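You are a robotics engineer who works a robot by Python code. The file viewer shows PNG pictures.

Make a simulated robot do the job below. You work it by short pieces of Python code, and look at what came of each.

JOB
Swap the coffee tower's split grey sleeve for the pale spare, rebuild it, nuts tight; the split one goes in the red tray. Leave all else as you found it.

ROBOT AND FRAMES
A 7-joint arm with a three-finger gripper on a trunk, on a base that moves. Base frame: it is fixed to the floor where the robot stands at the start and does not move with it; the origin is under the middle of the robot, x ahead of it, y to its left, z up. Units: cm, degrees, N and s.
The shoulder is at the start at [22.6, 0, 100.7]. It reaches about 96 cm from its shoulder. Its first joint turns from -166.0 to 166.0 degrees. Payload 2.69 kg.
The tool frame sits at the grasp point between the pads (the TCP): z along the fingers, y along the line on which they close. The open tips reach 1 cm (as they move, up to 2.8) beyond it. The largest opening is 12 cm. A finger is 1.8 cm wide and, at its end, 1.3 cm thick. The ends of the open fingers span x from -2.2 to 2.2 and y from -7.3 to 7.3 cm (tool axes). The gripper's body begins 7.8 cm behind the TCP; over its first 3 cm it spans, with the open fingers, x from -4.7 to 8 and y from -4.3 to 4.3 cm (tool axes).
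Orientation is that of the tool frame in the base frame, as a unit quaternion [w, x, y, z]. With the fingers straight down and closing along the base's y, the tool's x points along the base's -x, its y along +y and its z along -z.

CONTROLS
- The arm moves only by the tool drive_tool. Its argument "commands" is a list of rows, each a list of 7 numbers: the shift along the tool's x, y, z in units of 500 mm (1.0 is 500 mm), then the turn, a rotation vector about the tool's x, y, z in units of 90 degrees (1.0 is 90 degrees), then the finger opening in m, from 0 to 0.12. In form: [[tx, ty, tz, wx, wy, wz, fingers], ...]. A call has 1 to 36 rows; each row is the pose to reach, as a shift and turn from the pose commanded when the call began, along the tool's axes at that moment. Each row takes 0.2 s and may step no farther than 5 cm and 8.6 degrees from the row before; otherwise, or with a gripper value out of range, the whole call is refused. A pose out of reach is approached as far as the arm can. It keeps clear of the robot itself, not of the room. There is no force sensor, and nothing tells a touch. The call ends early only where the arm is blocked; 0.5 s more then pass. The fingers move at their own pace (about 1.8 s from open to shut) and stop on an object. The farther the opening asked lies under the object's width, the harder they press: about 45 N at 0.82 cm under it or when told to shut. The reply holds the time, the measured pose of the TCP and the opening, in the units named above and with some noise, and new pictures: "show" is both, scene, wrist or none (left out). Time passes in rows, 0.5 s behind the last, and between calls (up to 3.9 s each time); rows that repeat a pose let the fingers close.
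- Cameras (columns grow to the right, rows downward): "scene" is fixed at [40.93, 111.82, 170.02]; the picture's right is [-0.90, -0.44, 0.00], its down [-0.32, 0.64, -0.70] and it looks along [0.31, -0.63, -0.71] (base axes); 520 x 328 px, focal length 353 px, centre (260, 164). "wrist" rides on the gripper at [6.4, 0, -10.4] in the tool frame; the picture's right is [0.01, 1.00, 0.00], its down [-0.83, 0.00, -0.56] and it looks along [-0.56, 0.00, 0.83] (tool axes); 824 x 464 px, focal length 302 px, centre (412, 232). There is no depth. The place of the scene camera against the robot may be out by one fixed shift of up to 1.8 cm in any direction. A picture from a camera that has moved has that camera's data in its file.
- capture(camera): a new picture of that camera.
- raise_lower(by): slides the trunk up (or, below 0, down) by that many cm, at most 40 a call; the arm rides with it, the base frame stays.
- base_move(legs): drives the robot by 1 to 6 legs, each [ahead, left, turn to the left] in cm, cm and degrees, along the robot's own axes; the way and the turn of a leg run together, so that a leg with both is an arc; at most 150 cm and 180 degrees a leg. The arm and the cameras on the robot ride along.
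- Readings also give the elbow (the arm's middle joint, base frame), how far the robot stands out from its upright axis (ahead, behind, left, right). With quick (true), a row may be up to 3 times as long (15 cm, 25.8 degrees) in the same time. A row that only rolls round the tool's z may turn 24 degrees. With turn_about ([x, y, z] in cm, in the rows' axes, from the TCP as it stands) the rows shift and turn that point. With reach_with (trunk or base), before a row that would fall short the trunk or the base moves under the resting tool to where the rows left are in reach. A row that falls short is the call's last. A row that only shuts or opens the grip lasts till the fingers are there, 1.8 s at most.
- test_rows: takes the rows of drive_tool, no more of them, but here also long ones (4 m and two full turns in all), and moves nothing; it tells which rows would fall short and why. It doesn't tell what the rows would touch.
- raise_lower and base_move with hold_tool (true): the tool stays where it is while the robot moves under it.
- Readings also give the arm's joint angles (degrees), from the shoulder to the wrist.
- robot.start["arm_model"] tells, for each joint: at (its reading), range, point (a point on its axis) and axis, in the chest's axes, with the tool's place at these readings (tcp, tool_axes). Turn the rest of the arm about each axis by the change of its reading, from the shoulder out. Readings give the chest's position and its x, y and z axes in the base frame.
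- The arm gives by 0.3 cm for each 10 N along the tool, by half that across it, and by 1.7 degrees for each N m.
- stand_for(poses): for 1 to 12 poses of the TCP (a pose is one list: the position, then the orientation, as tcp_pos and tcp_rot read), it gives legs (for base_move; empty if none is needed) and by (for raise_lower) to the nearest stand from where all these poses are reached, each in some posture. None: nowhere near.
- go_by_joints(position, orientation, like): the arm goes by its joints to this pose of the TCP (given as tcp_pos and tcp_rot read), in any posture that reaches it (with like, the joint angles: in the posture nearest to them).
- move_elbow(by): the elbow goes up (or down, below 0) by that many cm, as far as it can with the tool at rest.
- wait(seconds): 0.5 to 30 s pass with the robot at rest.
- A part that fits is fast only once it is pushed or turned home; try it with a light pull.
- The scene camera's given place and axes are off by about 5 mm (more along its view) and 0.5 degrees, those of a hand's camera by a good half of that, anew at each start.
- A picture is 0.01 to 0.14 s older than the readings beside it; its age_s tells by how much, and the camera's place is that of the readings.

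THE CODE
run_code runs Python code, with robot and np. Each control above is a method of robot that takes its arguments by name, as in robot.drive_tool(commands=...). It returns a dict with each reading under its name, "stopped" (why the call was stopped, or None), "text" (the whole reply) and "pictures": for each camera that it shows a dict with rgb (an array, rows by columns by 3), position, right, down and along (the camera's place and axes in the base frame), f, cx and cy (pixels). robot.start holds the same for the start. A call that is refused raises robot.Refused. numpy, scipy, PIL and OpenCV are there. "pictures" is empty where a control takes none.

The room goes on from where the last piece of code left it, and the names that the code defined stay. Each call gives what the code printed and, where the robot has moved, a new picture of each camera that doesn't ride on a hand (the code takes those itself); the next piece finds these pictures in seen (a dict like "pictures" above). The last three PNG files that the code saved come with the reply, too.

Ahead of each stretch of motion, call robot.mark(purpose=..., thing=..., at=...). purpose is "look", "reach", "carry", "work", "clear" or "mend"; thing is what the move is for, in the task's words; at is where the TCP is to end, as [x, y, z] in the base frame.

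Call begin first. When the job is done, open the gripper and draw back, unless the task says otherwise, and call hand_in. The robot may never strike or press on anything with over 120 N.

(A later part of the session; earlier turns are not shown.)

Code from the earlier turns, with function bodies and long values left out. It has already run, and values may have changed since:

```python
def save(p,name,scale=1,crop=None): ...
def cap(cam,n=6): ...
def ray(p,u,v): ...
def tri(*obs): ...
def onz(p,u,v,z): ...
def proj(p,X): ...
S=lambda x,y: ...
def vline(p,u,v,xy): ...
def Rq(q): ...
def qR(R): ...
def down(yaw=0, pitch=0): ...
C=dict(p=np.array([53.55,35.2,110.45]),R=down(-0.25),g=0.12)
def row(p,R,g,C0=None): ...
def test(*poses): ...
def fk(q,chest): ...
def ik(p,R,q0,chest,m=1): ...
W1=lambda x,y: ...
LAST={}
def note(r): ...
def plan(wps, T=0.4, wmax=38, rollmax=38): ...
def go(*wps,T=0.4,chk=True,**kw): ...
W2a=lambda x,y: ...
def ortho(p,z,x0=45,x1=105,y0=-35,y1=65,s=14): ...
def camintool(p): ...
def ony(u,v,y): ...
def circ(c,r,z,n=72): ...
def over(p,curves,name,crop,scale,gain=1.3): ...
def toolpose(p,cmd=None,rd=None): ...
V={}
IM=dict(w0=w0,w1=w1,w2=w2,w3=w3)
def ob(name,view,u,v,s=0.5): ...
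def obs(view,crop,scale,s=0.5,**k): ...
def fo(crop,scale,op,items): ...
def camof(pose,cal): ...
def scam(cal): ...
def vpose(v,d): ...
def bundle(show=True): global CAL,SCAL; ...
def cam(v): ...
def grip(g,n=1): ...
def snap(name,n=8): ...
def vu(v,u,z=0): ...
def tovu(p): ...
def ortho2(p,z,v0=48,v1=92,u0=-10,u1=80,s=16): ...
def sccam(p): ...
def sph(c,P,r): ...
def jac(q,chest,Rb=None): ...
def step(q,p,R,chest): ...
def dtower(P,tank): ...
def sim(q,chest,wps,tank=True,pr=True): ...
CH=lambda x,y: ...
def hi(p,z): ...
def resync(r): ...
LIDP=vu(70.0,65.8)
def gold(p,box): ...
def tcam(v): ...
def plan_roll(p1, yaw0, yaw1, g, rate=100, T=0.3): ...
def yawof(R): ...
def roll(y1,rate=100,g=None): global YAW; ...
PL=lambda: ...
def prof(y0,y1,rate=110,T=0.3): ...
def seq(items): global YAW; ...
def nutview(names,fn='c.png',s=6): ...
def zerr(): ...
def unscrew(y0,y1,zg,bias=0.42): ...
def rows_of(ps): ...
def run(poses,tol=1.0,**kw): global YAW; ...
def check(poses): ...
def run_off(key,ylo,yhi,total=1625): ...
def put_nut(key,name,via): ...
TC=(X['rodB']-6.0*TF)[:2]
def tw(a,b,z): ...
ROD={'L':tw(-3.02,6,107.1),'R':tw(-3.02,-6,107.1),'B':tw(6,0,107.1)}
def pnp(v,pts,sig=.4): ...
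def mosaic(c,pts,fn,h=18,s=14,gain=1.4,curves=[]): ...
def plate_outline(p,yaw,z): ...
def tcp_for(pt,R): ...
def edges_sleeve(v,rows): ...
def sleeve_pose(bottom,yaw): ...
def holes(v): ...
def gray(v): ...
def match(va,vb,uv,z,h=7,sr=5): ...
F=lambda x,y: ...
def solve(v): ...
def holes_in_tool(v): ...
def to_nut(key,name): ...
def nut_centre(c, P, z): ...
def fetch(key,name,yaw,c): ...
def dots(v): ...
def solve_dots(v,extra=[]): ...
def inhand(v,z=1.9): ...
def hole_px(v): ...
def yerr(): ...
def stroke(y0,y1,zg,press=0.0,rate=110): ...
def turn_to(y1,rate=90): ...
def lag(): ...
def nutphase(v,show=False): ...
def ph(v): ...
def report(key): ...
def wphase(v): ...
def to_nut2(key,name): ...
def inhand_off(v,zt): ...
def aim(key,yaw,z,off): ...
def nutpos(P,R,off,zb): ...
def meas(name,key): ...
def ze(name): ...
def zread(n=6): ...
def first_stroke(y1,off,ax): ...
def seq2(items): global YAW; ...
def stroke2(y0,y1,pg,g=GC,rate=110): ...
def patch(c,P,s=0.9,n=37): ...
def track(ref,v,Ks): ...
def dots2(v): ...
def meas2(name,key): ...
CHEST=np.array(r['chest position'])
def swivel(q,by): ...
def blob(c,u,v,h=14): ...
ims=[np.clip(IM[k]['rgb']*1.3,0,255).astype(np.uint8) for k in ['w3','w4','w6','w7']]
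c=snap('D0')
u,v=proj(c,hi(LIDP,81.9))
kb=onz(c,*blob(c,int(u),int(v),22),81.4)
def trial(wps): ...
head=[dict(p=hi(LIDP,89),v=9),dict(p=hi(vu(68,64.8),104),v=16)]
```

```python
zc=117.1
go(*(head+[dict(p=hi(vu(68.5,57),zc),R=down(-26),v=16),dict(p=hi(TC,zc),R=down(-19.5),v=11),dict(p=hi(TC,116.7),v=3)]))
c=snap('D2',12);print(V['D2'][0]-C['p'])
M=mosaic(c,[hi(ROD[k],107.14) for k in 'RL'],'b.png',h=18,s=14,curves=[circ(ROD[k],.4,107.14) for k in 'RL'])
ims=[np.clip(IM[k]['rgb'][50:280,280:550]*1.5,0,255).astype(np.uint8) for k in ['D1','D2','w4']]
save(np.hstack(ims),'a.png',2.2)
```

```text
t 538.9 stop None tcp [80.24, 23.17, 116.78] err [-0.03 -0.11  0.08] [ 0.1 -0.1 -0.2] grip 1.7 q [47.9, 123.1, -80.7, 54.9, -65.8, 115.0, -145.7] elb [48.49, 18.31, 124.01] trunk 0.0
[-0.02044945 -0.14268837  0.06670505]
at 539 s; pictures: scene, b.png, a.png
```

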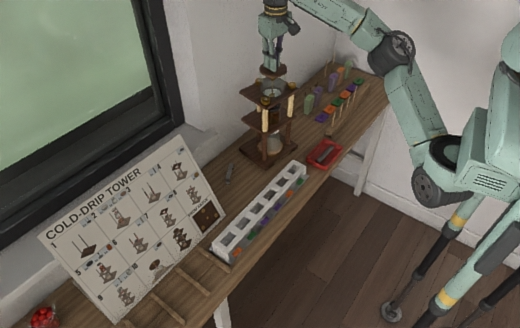

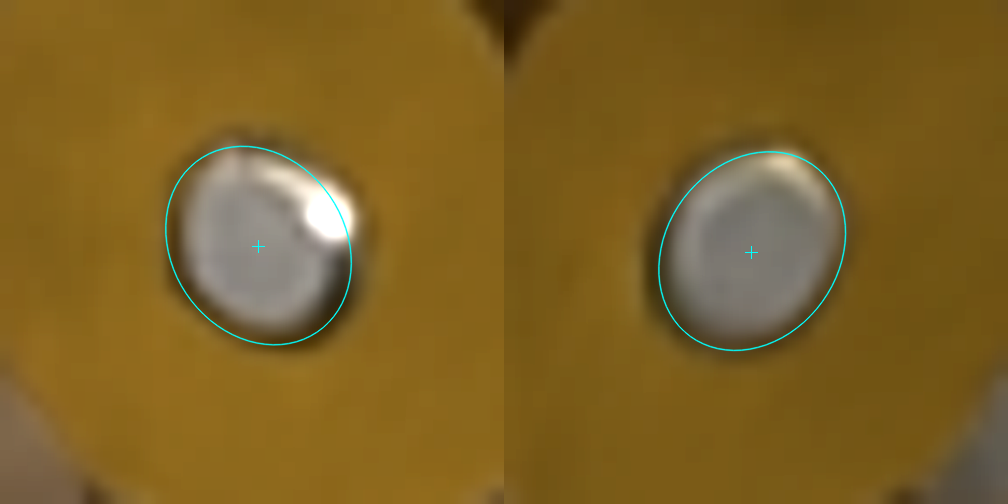

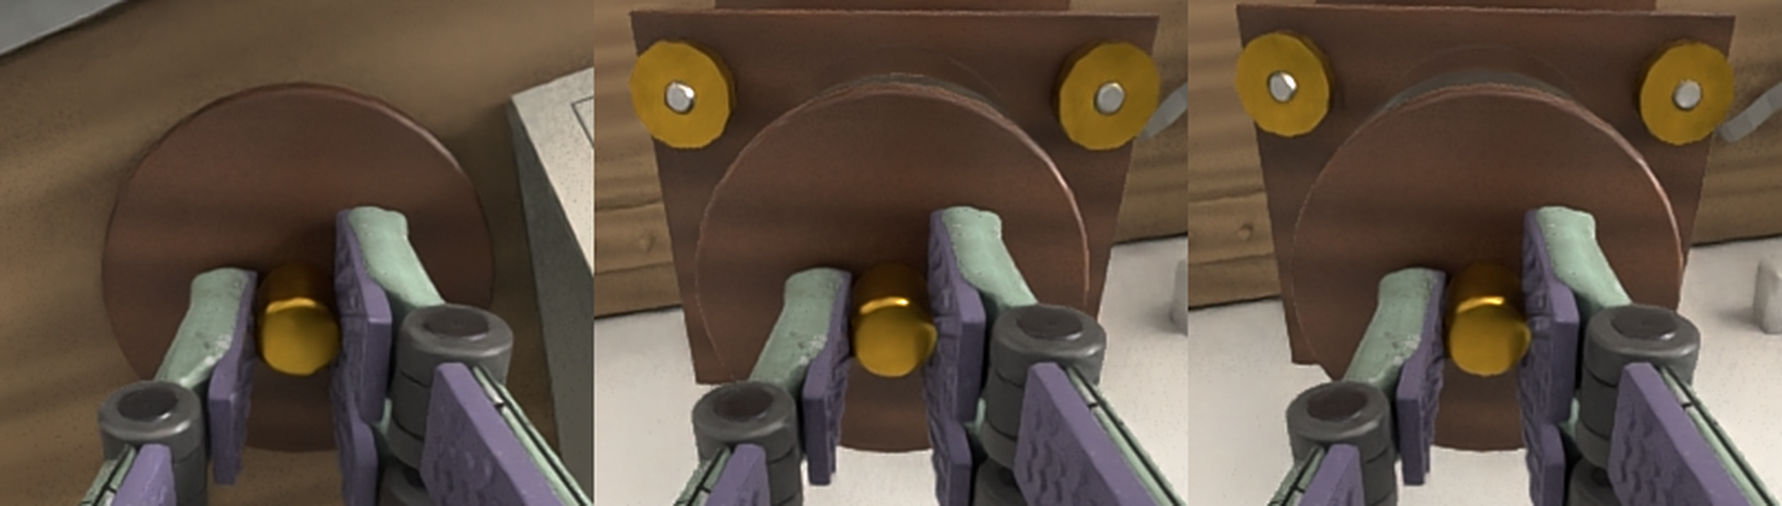

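```python
xy=C['p'][:2]+[0.02,0.13]
go(dict(p=hi(xy,116.35),v=2),dict(p=hi(xy,115.58),v=2));c=snap('D3',12);print(V['D3'][0],zread())
ims=[np.clip(IM[k]['rgb'][50:280,280:550]*1.5,0,255).astype(np.uint8) for k in ['D2','D3']]
save(np.hstack(ims),'a.png',3)
s=sccam() if False else robot.capture(camera='scene')['pictures']['scene'];save(s['rgb'][30:130,220:330],'b.png',8)
```

```text
t 540.1 stop None tcp [80.23, 23.35, 115.78] err [-0.06 -0.06  0.2 ] [ 0.1 -0.1 -0.2] grip 1.7 q [49.0, 122.3, -80.4, 57.5, -65.7, 113.7, -144.3] elb [48.23, 17.58, 123.2] trunk 0.0
[ 80.24401024  23.31526203 115.64756104] 0.0026831093091033154
at 540 s; pictures: scene, a.png, b.png
```

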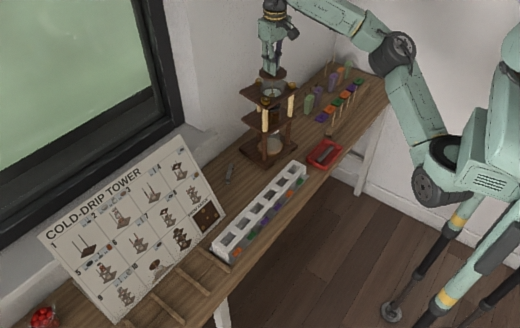

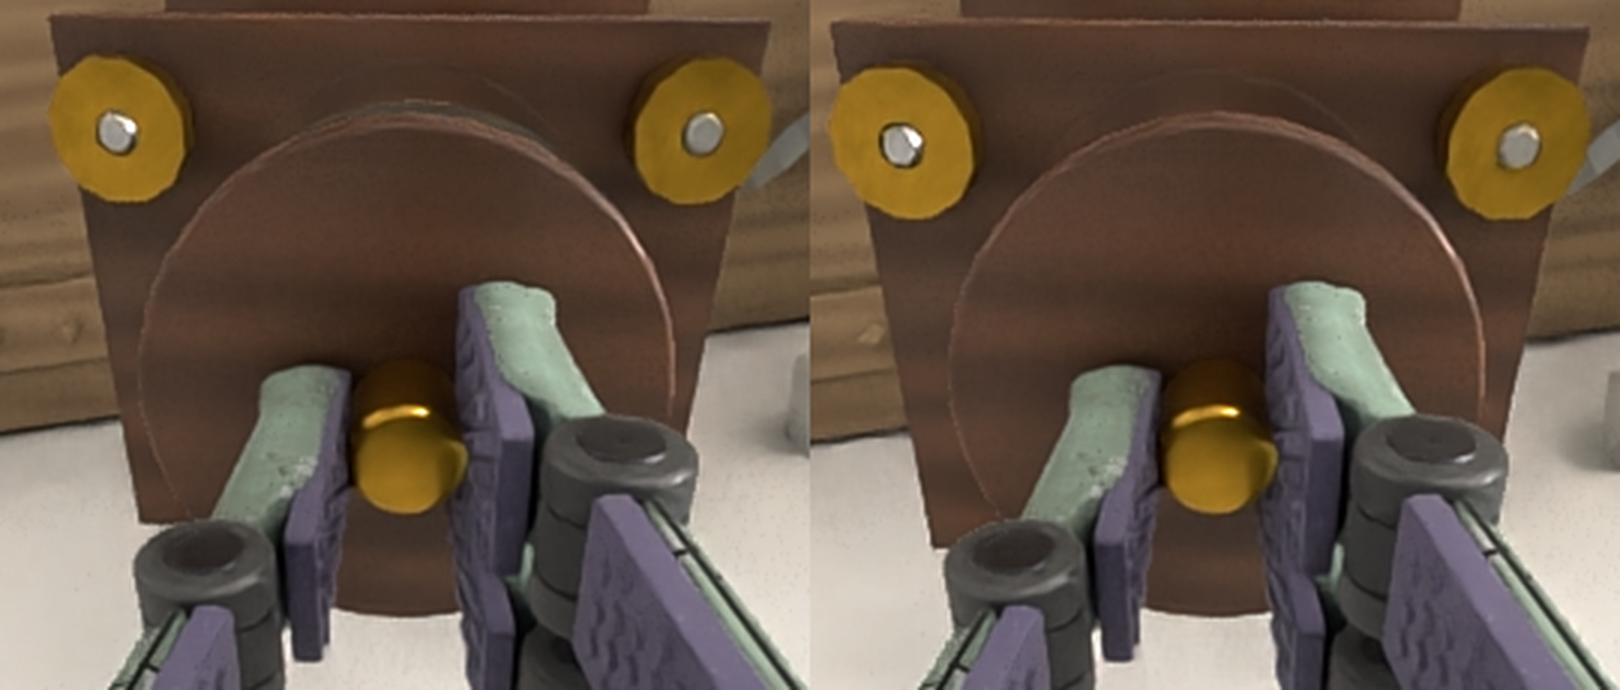

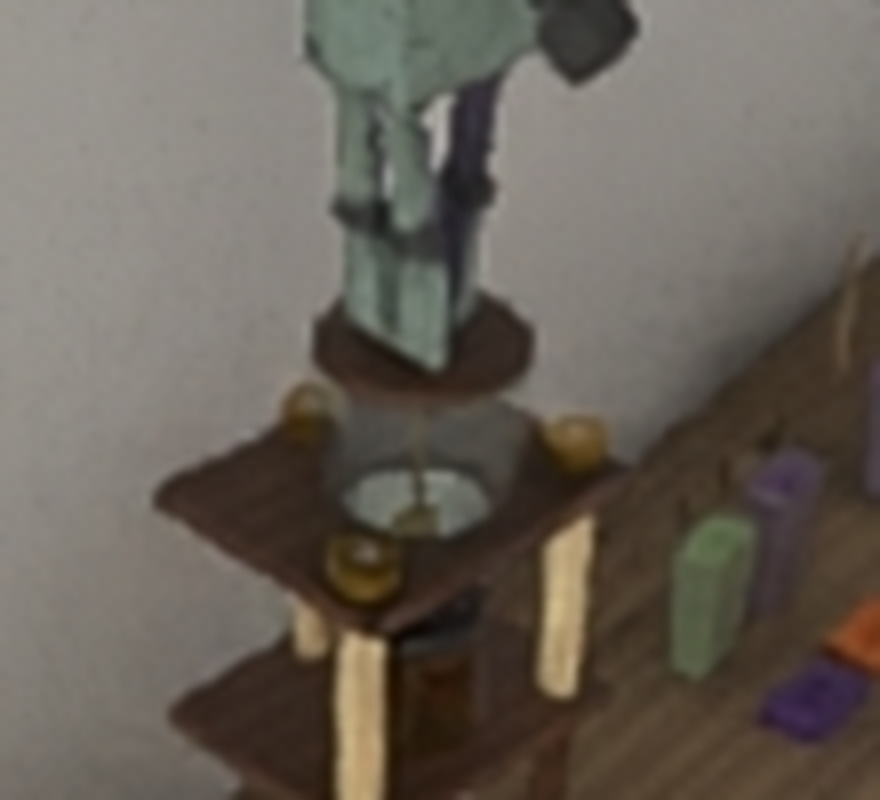

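```python
robot.mark(purpose='work',thing='lid',at=list(hi(C['p'],115.45)))
go(dict(p=hi(C['p'],115.42),v=1.5),T=0.2);print('press',zread())
robot.mark(purpose='clear',thing='lid',at=[66,28,116.5])
grip(0.05)
go(dict(p=hi(C['p'],116.5),v=4,g=0.06));c=snap('D4',12);print(V['D4'][0],V['w3'][0])
K2=[hi(TC,114.35)]
cs=[circ(TC,4.35,112.4),circ(TC,.85,114.35),circ(ROD['L'],.4,107.14),circ(ROD['R'],.4,107.14)]
over(c,cs,'a.png',(270,40,560,270),3.2,1.5);over(cam('w3'),cs,'b.png',(270,40,560,270),3.2,1.5)
```

```text
t 540.8 stop None tcp [80.27, 23.42, 115.56] err [-0.02  0.01  0.14] [-0.  -0.2 -0.3] grip 1.7 q [49.1, 122.2, -80.4, 57.9, -65.7, 113.5, -144.1] elb [48.23, 17.58, 123.2] trunk 0.0
press 0.13714773847873118
t 541.8 stop None tcp [80.18, 23.39, 115.54] err [-0.11 -0.02  0.12] [ 0.1 -0.4  0.4] grip 4.95 q [49.2, 122.1, -80.3, 58.1, -65.8, 113.5, -144.5] elb [48.33, 17.54, 123.06] trunk 0.0
t 542.9 stop None tcp [80.32, 23.35, 116.68] err [ 0.03 -0.06  0.18] [ 0.1 -0.4  0.4] grip 5.97 q [48.0, 122.9, -80.4, 55.7, -65.9, 114.7, -145.5] elb [48.32, 17.98, 123.34] trunk 0.0
[ 80.29519678  23.35877308 116.56871455] [ 80.35960808  23.53352722 116.43467783]
at 543 s; pictures: scene, a.png, b.png
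```

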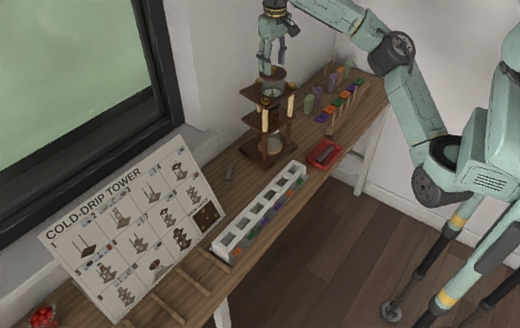

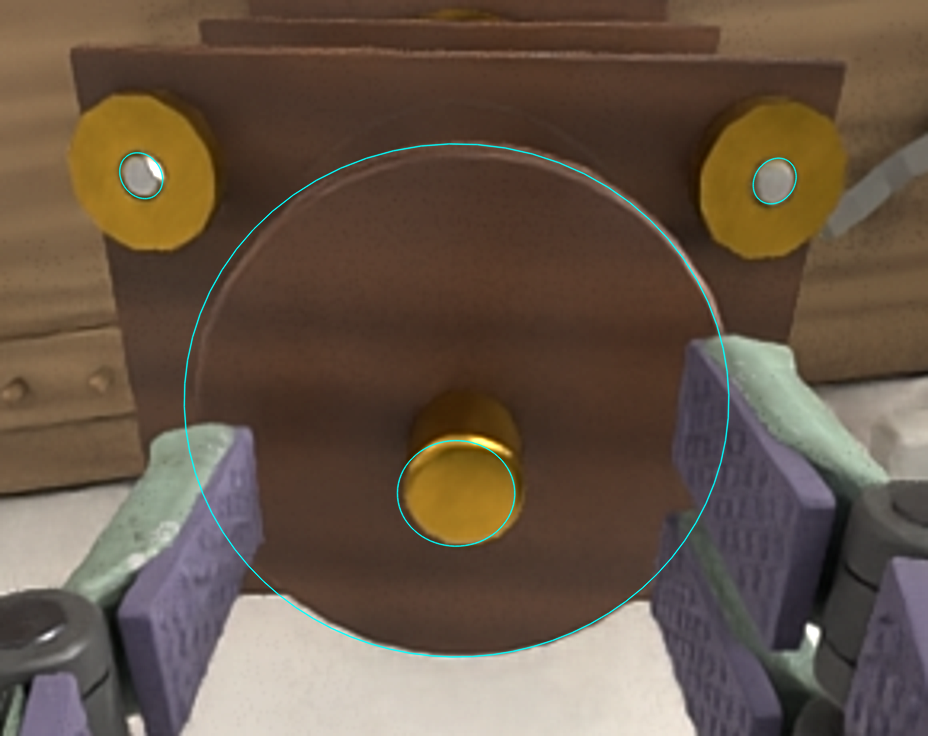

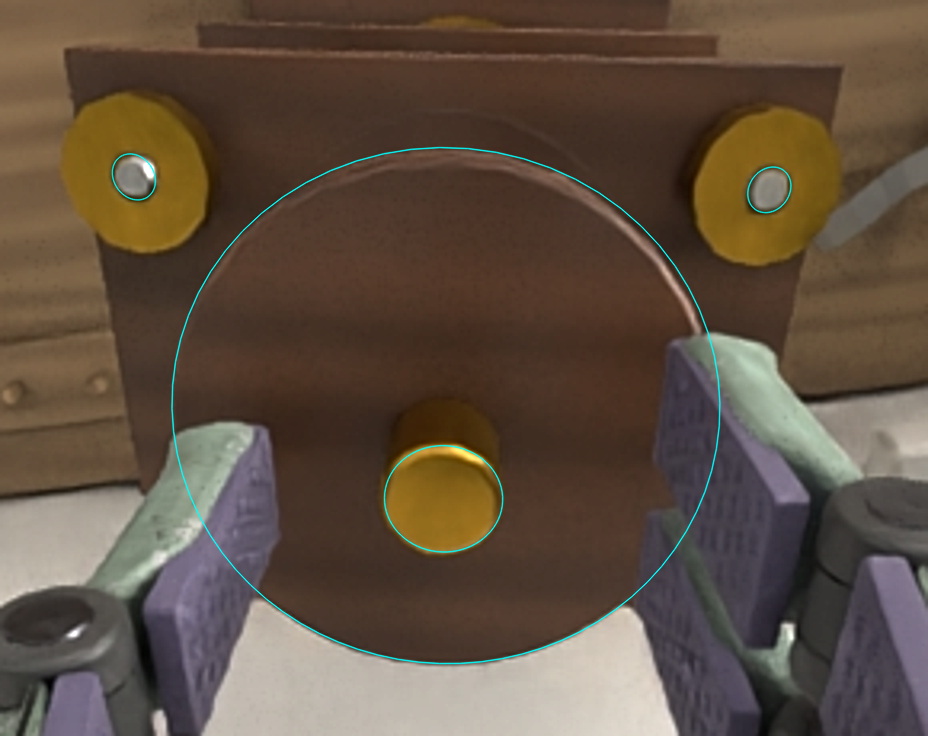

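```python
dr=np.array([np.cos(np.radians(160.5)),np.sin(np.radians(160.5)),0])
p1=hi(C['p']+8*dr,116.5);p2=hi(C['p']+24*dr,113)
robot.mark(purpose='clear',thing='coffee tower',at=list(p2))
go(dict(p=p1,v=10,g=0.07),dict(p=p2,v=16,g=0.09))
c=snap('E0',12);save(np.clip(c['rgb']*1.3,0,255).astype(np.uint8),'a.png',1.8)
s=cap('scene',10);s0=robot.start['pictures']['scene']
save(np.hstack([s0['rgb'][30:300,140:420],s['rgb'][30:300,140:420]]),'b.png',3.2)
save(np.hstack([np.clip(IM[k]['rgb']*1.3,0,255).astype(np.uint8) for k in ['w1','w2']]),'c.png',1)
```

```text
t 545.7 stop None tcp [57.59, 31.44, 113.11] err [-0.08  0.02  0.11] [0.  0.  0.3] grip 8.98 q [77.7, 115.1, -50.5, 111.9, -48.9, 112.0, -109.7] elb [35.13, 7.66, 121.04] trunk 0.0
at 546 s; pictures: scene, a.png, b.png, c.png
```

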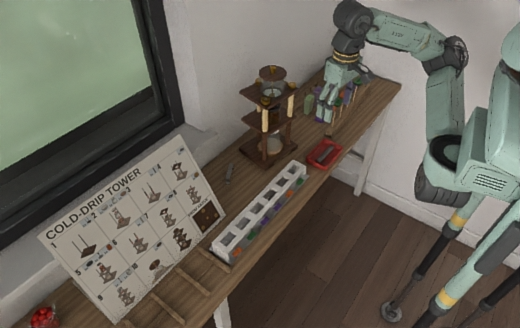

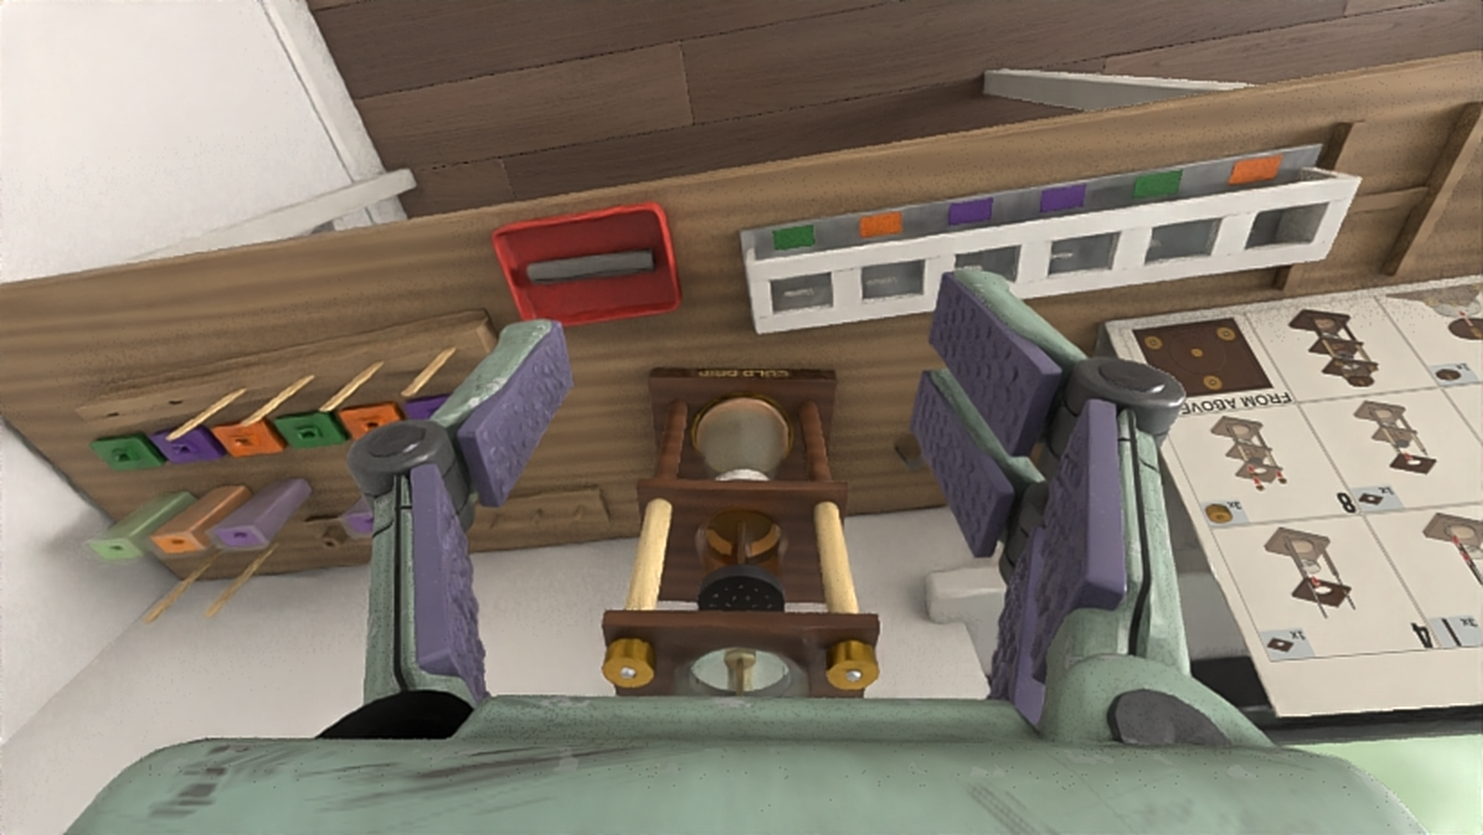

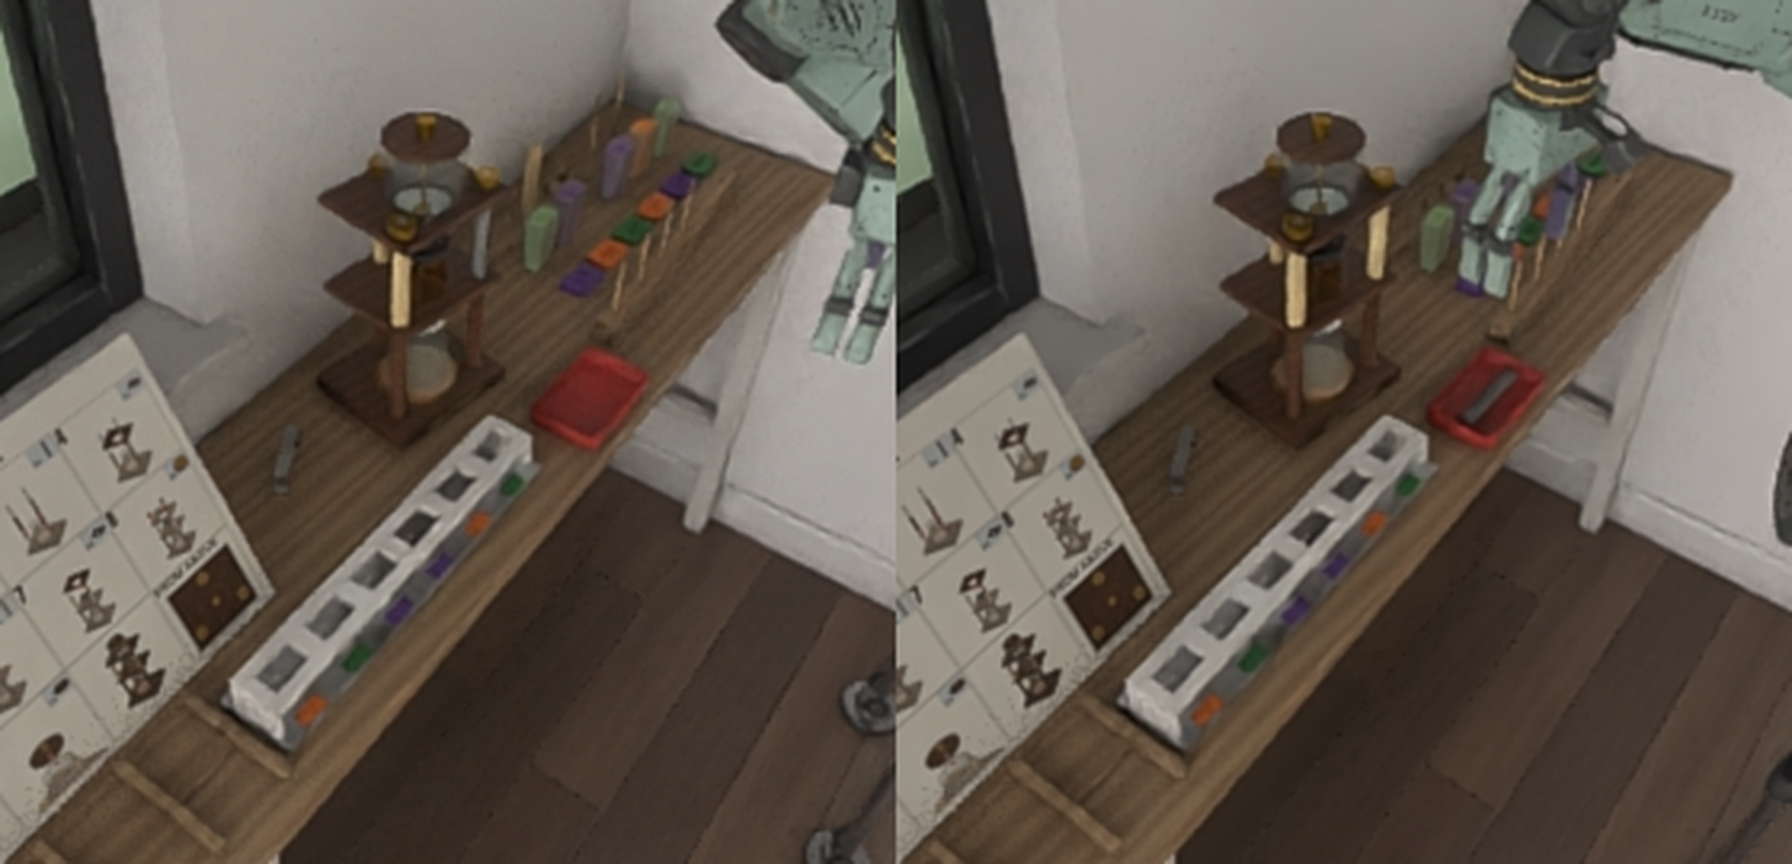

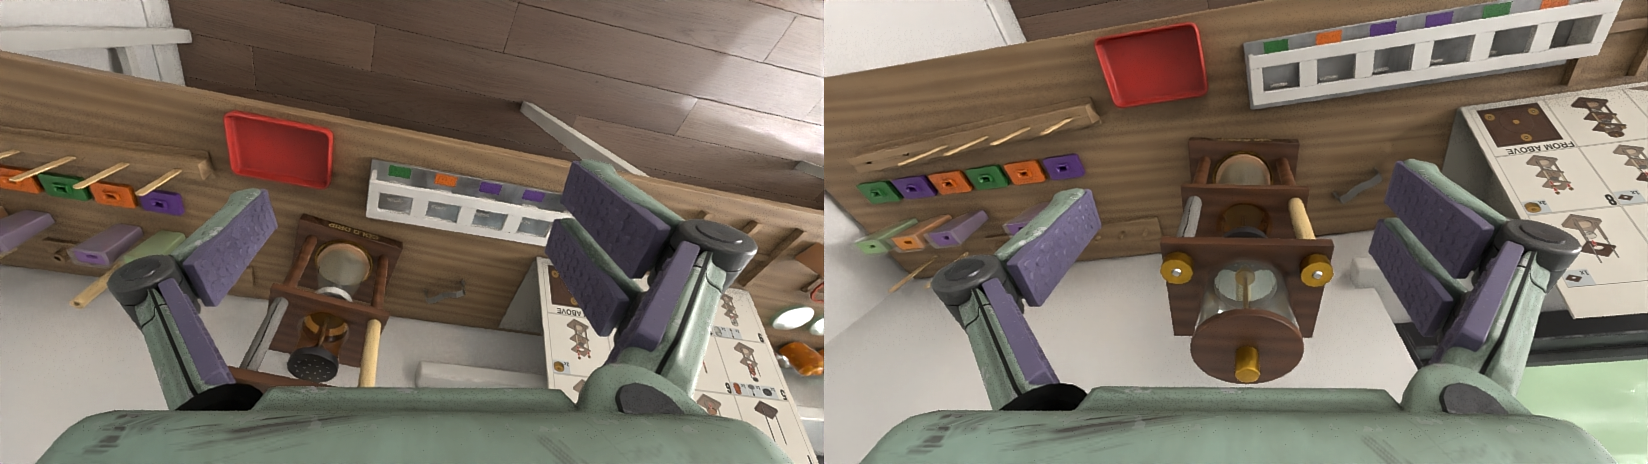

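Request:
hand_in()

```text
Handed in.
```

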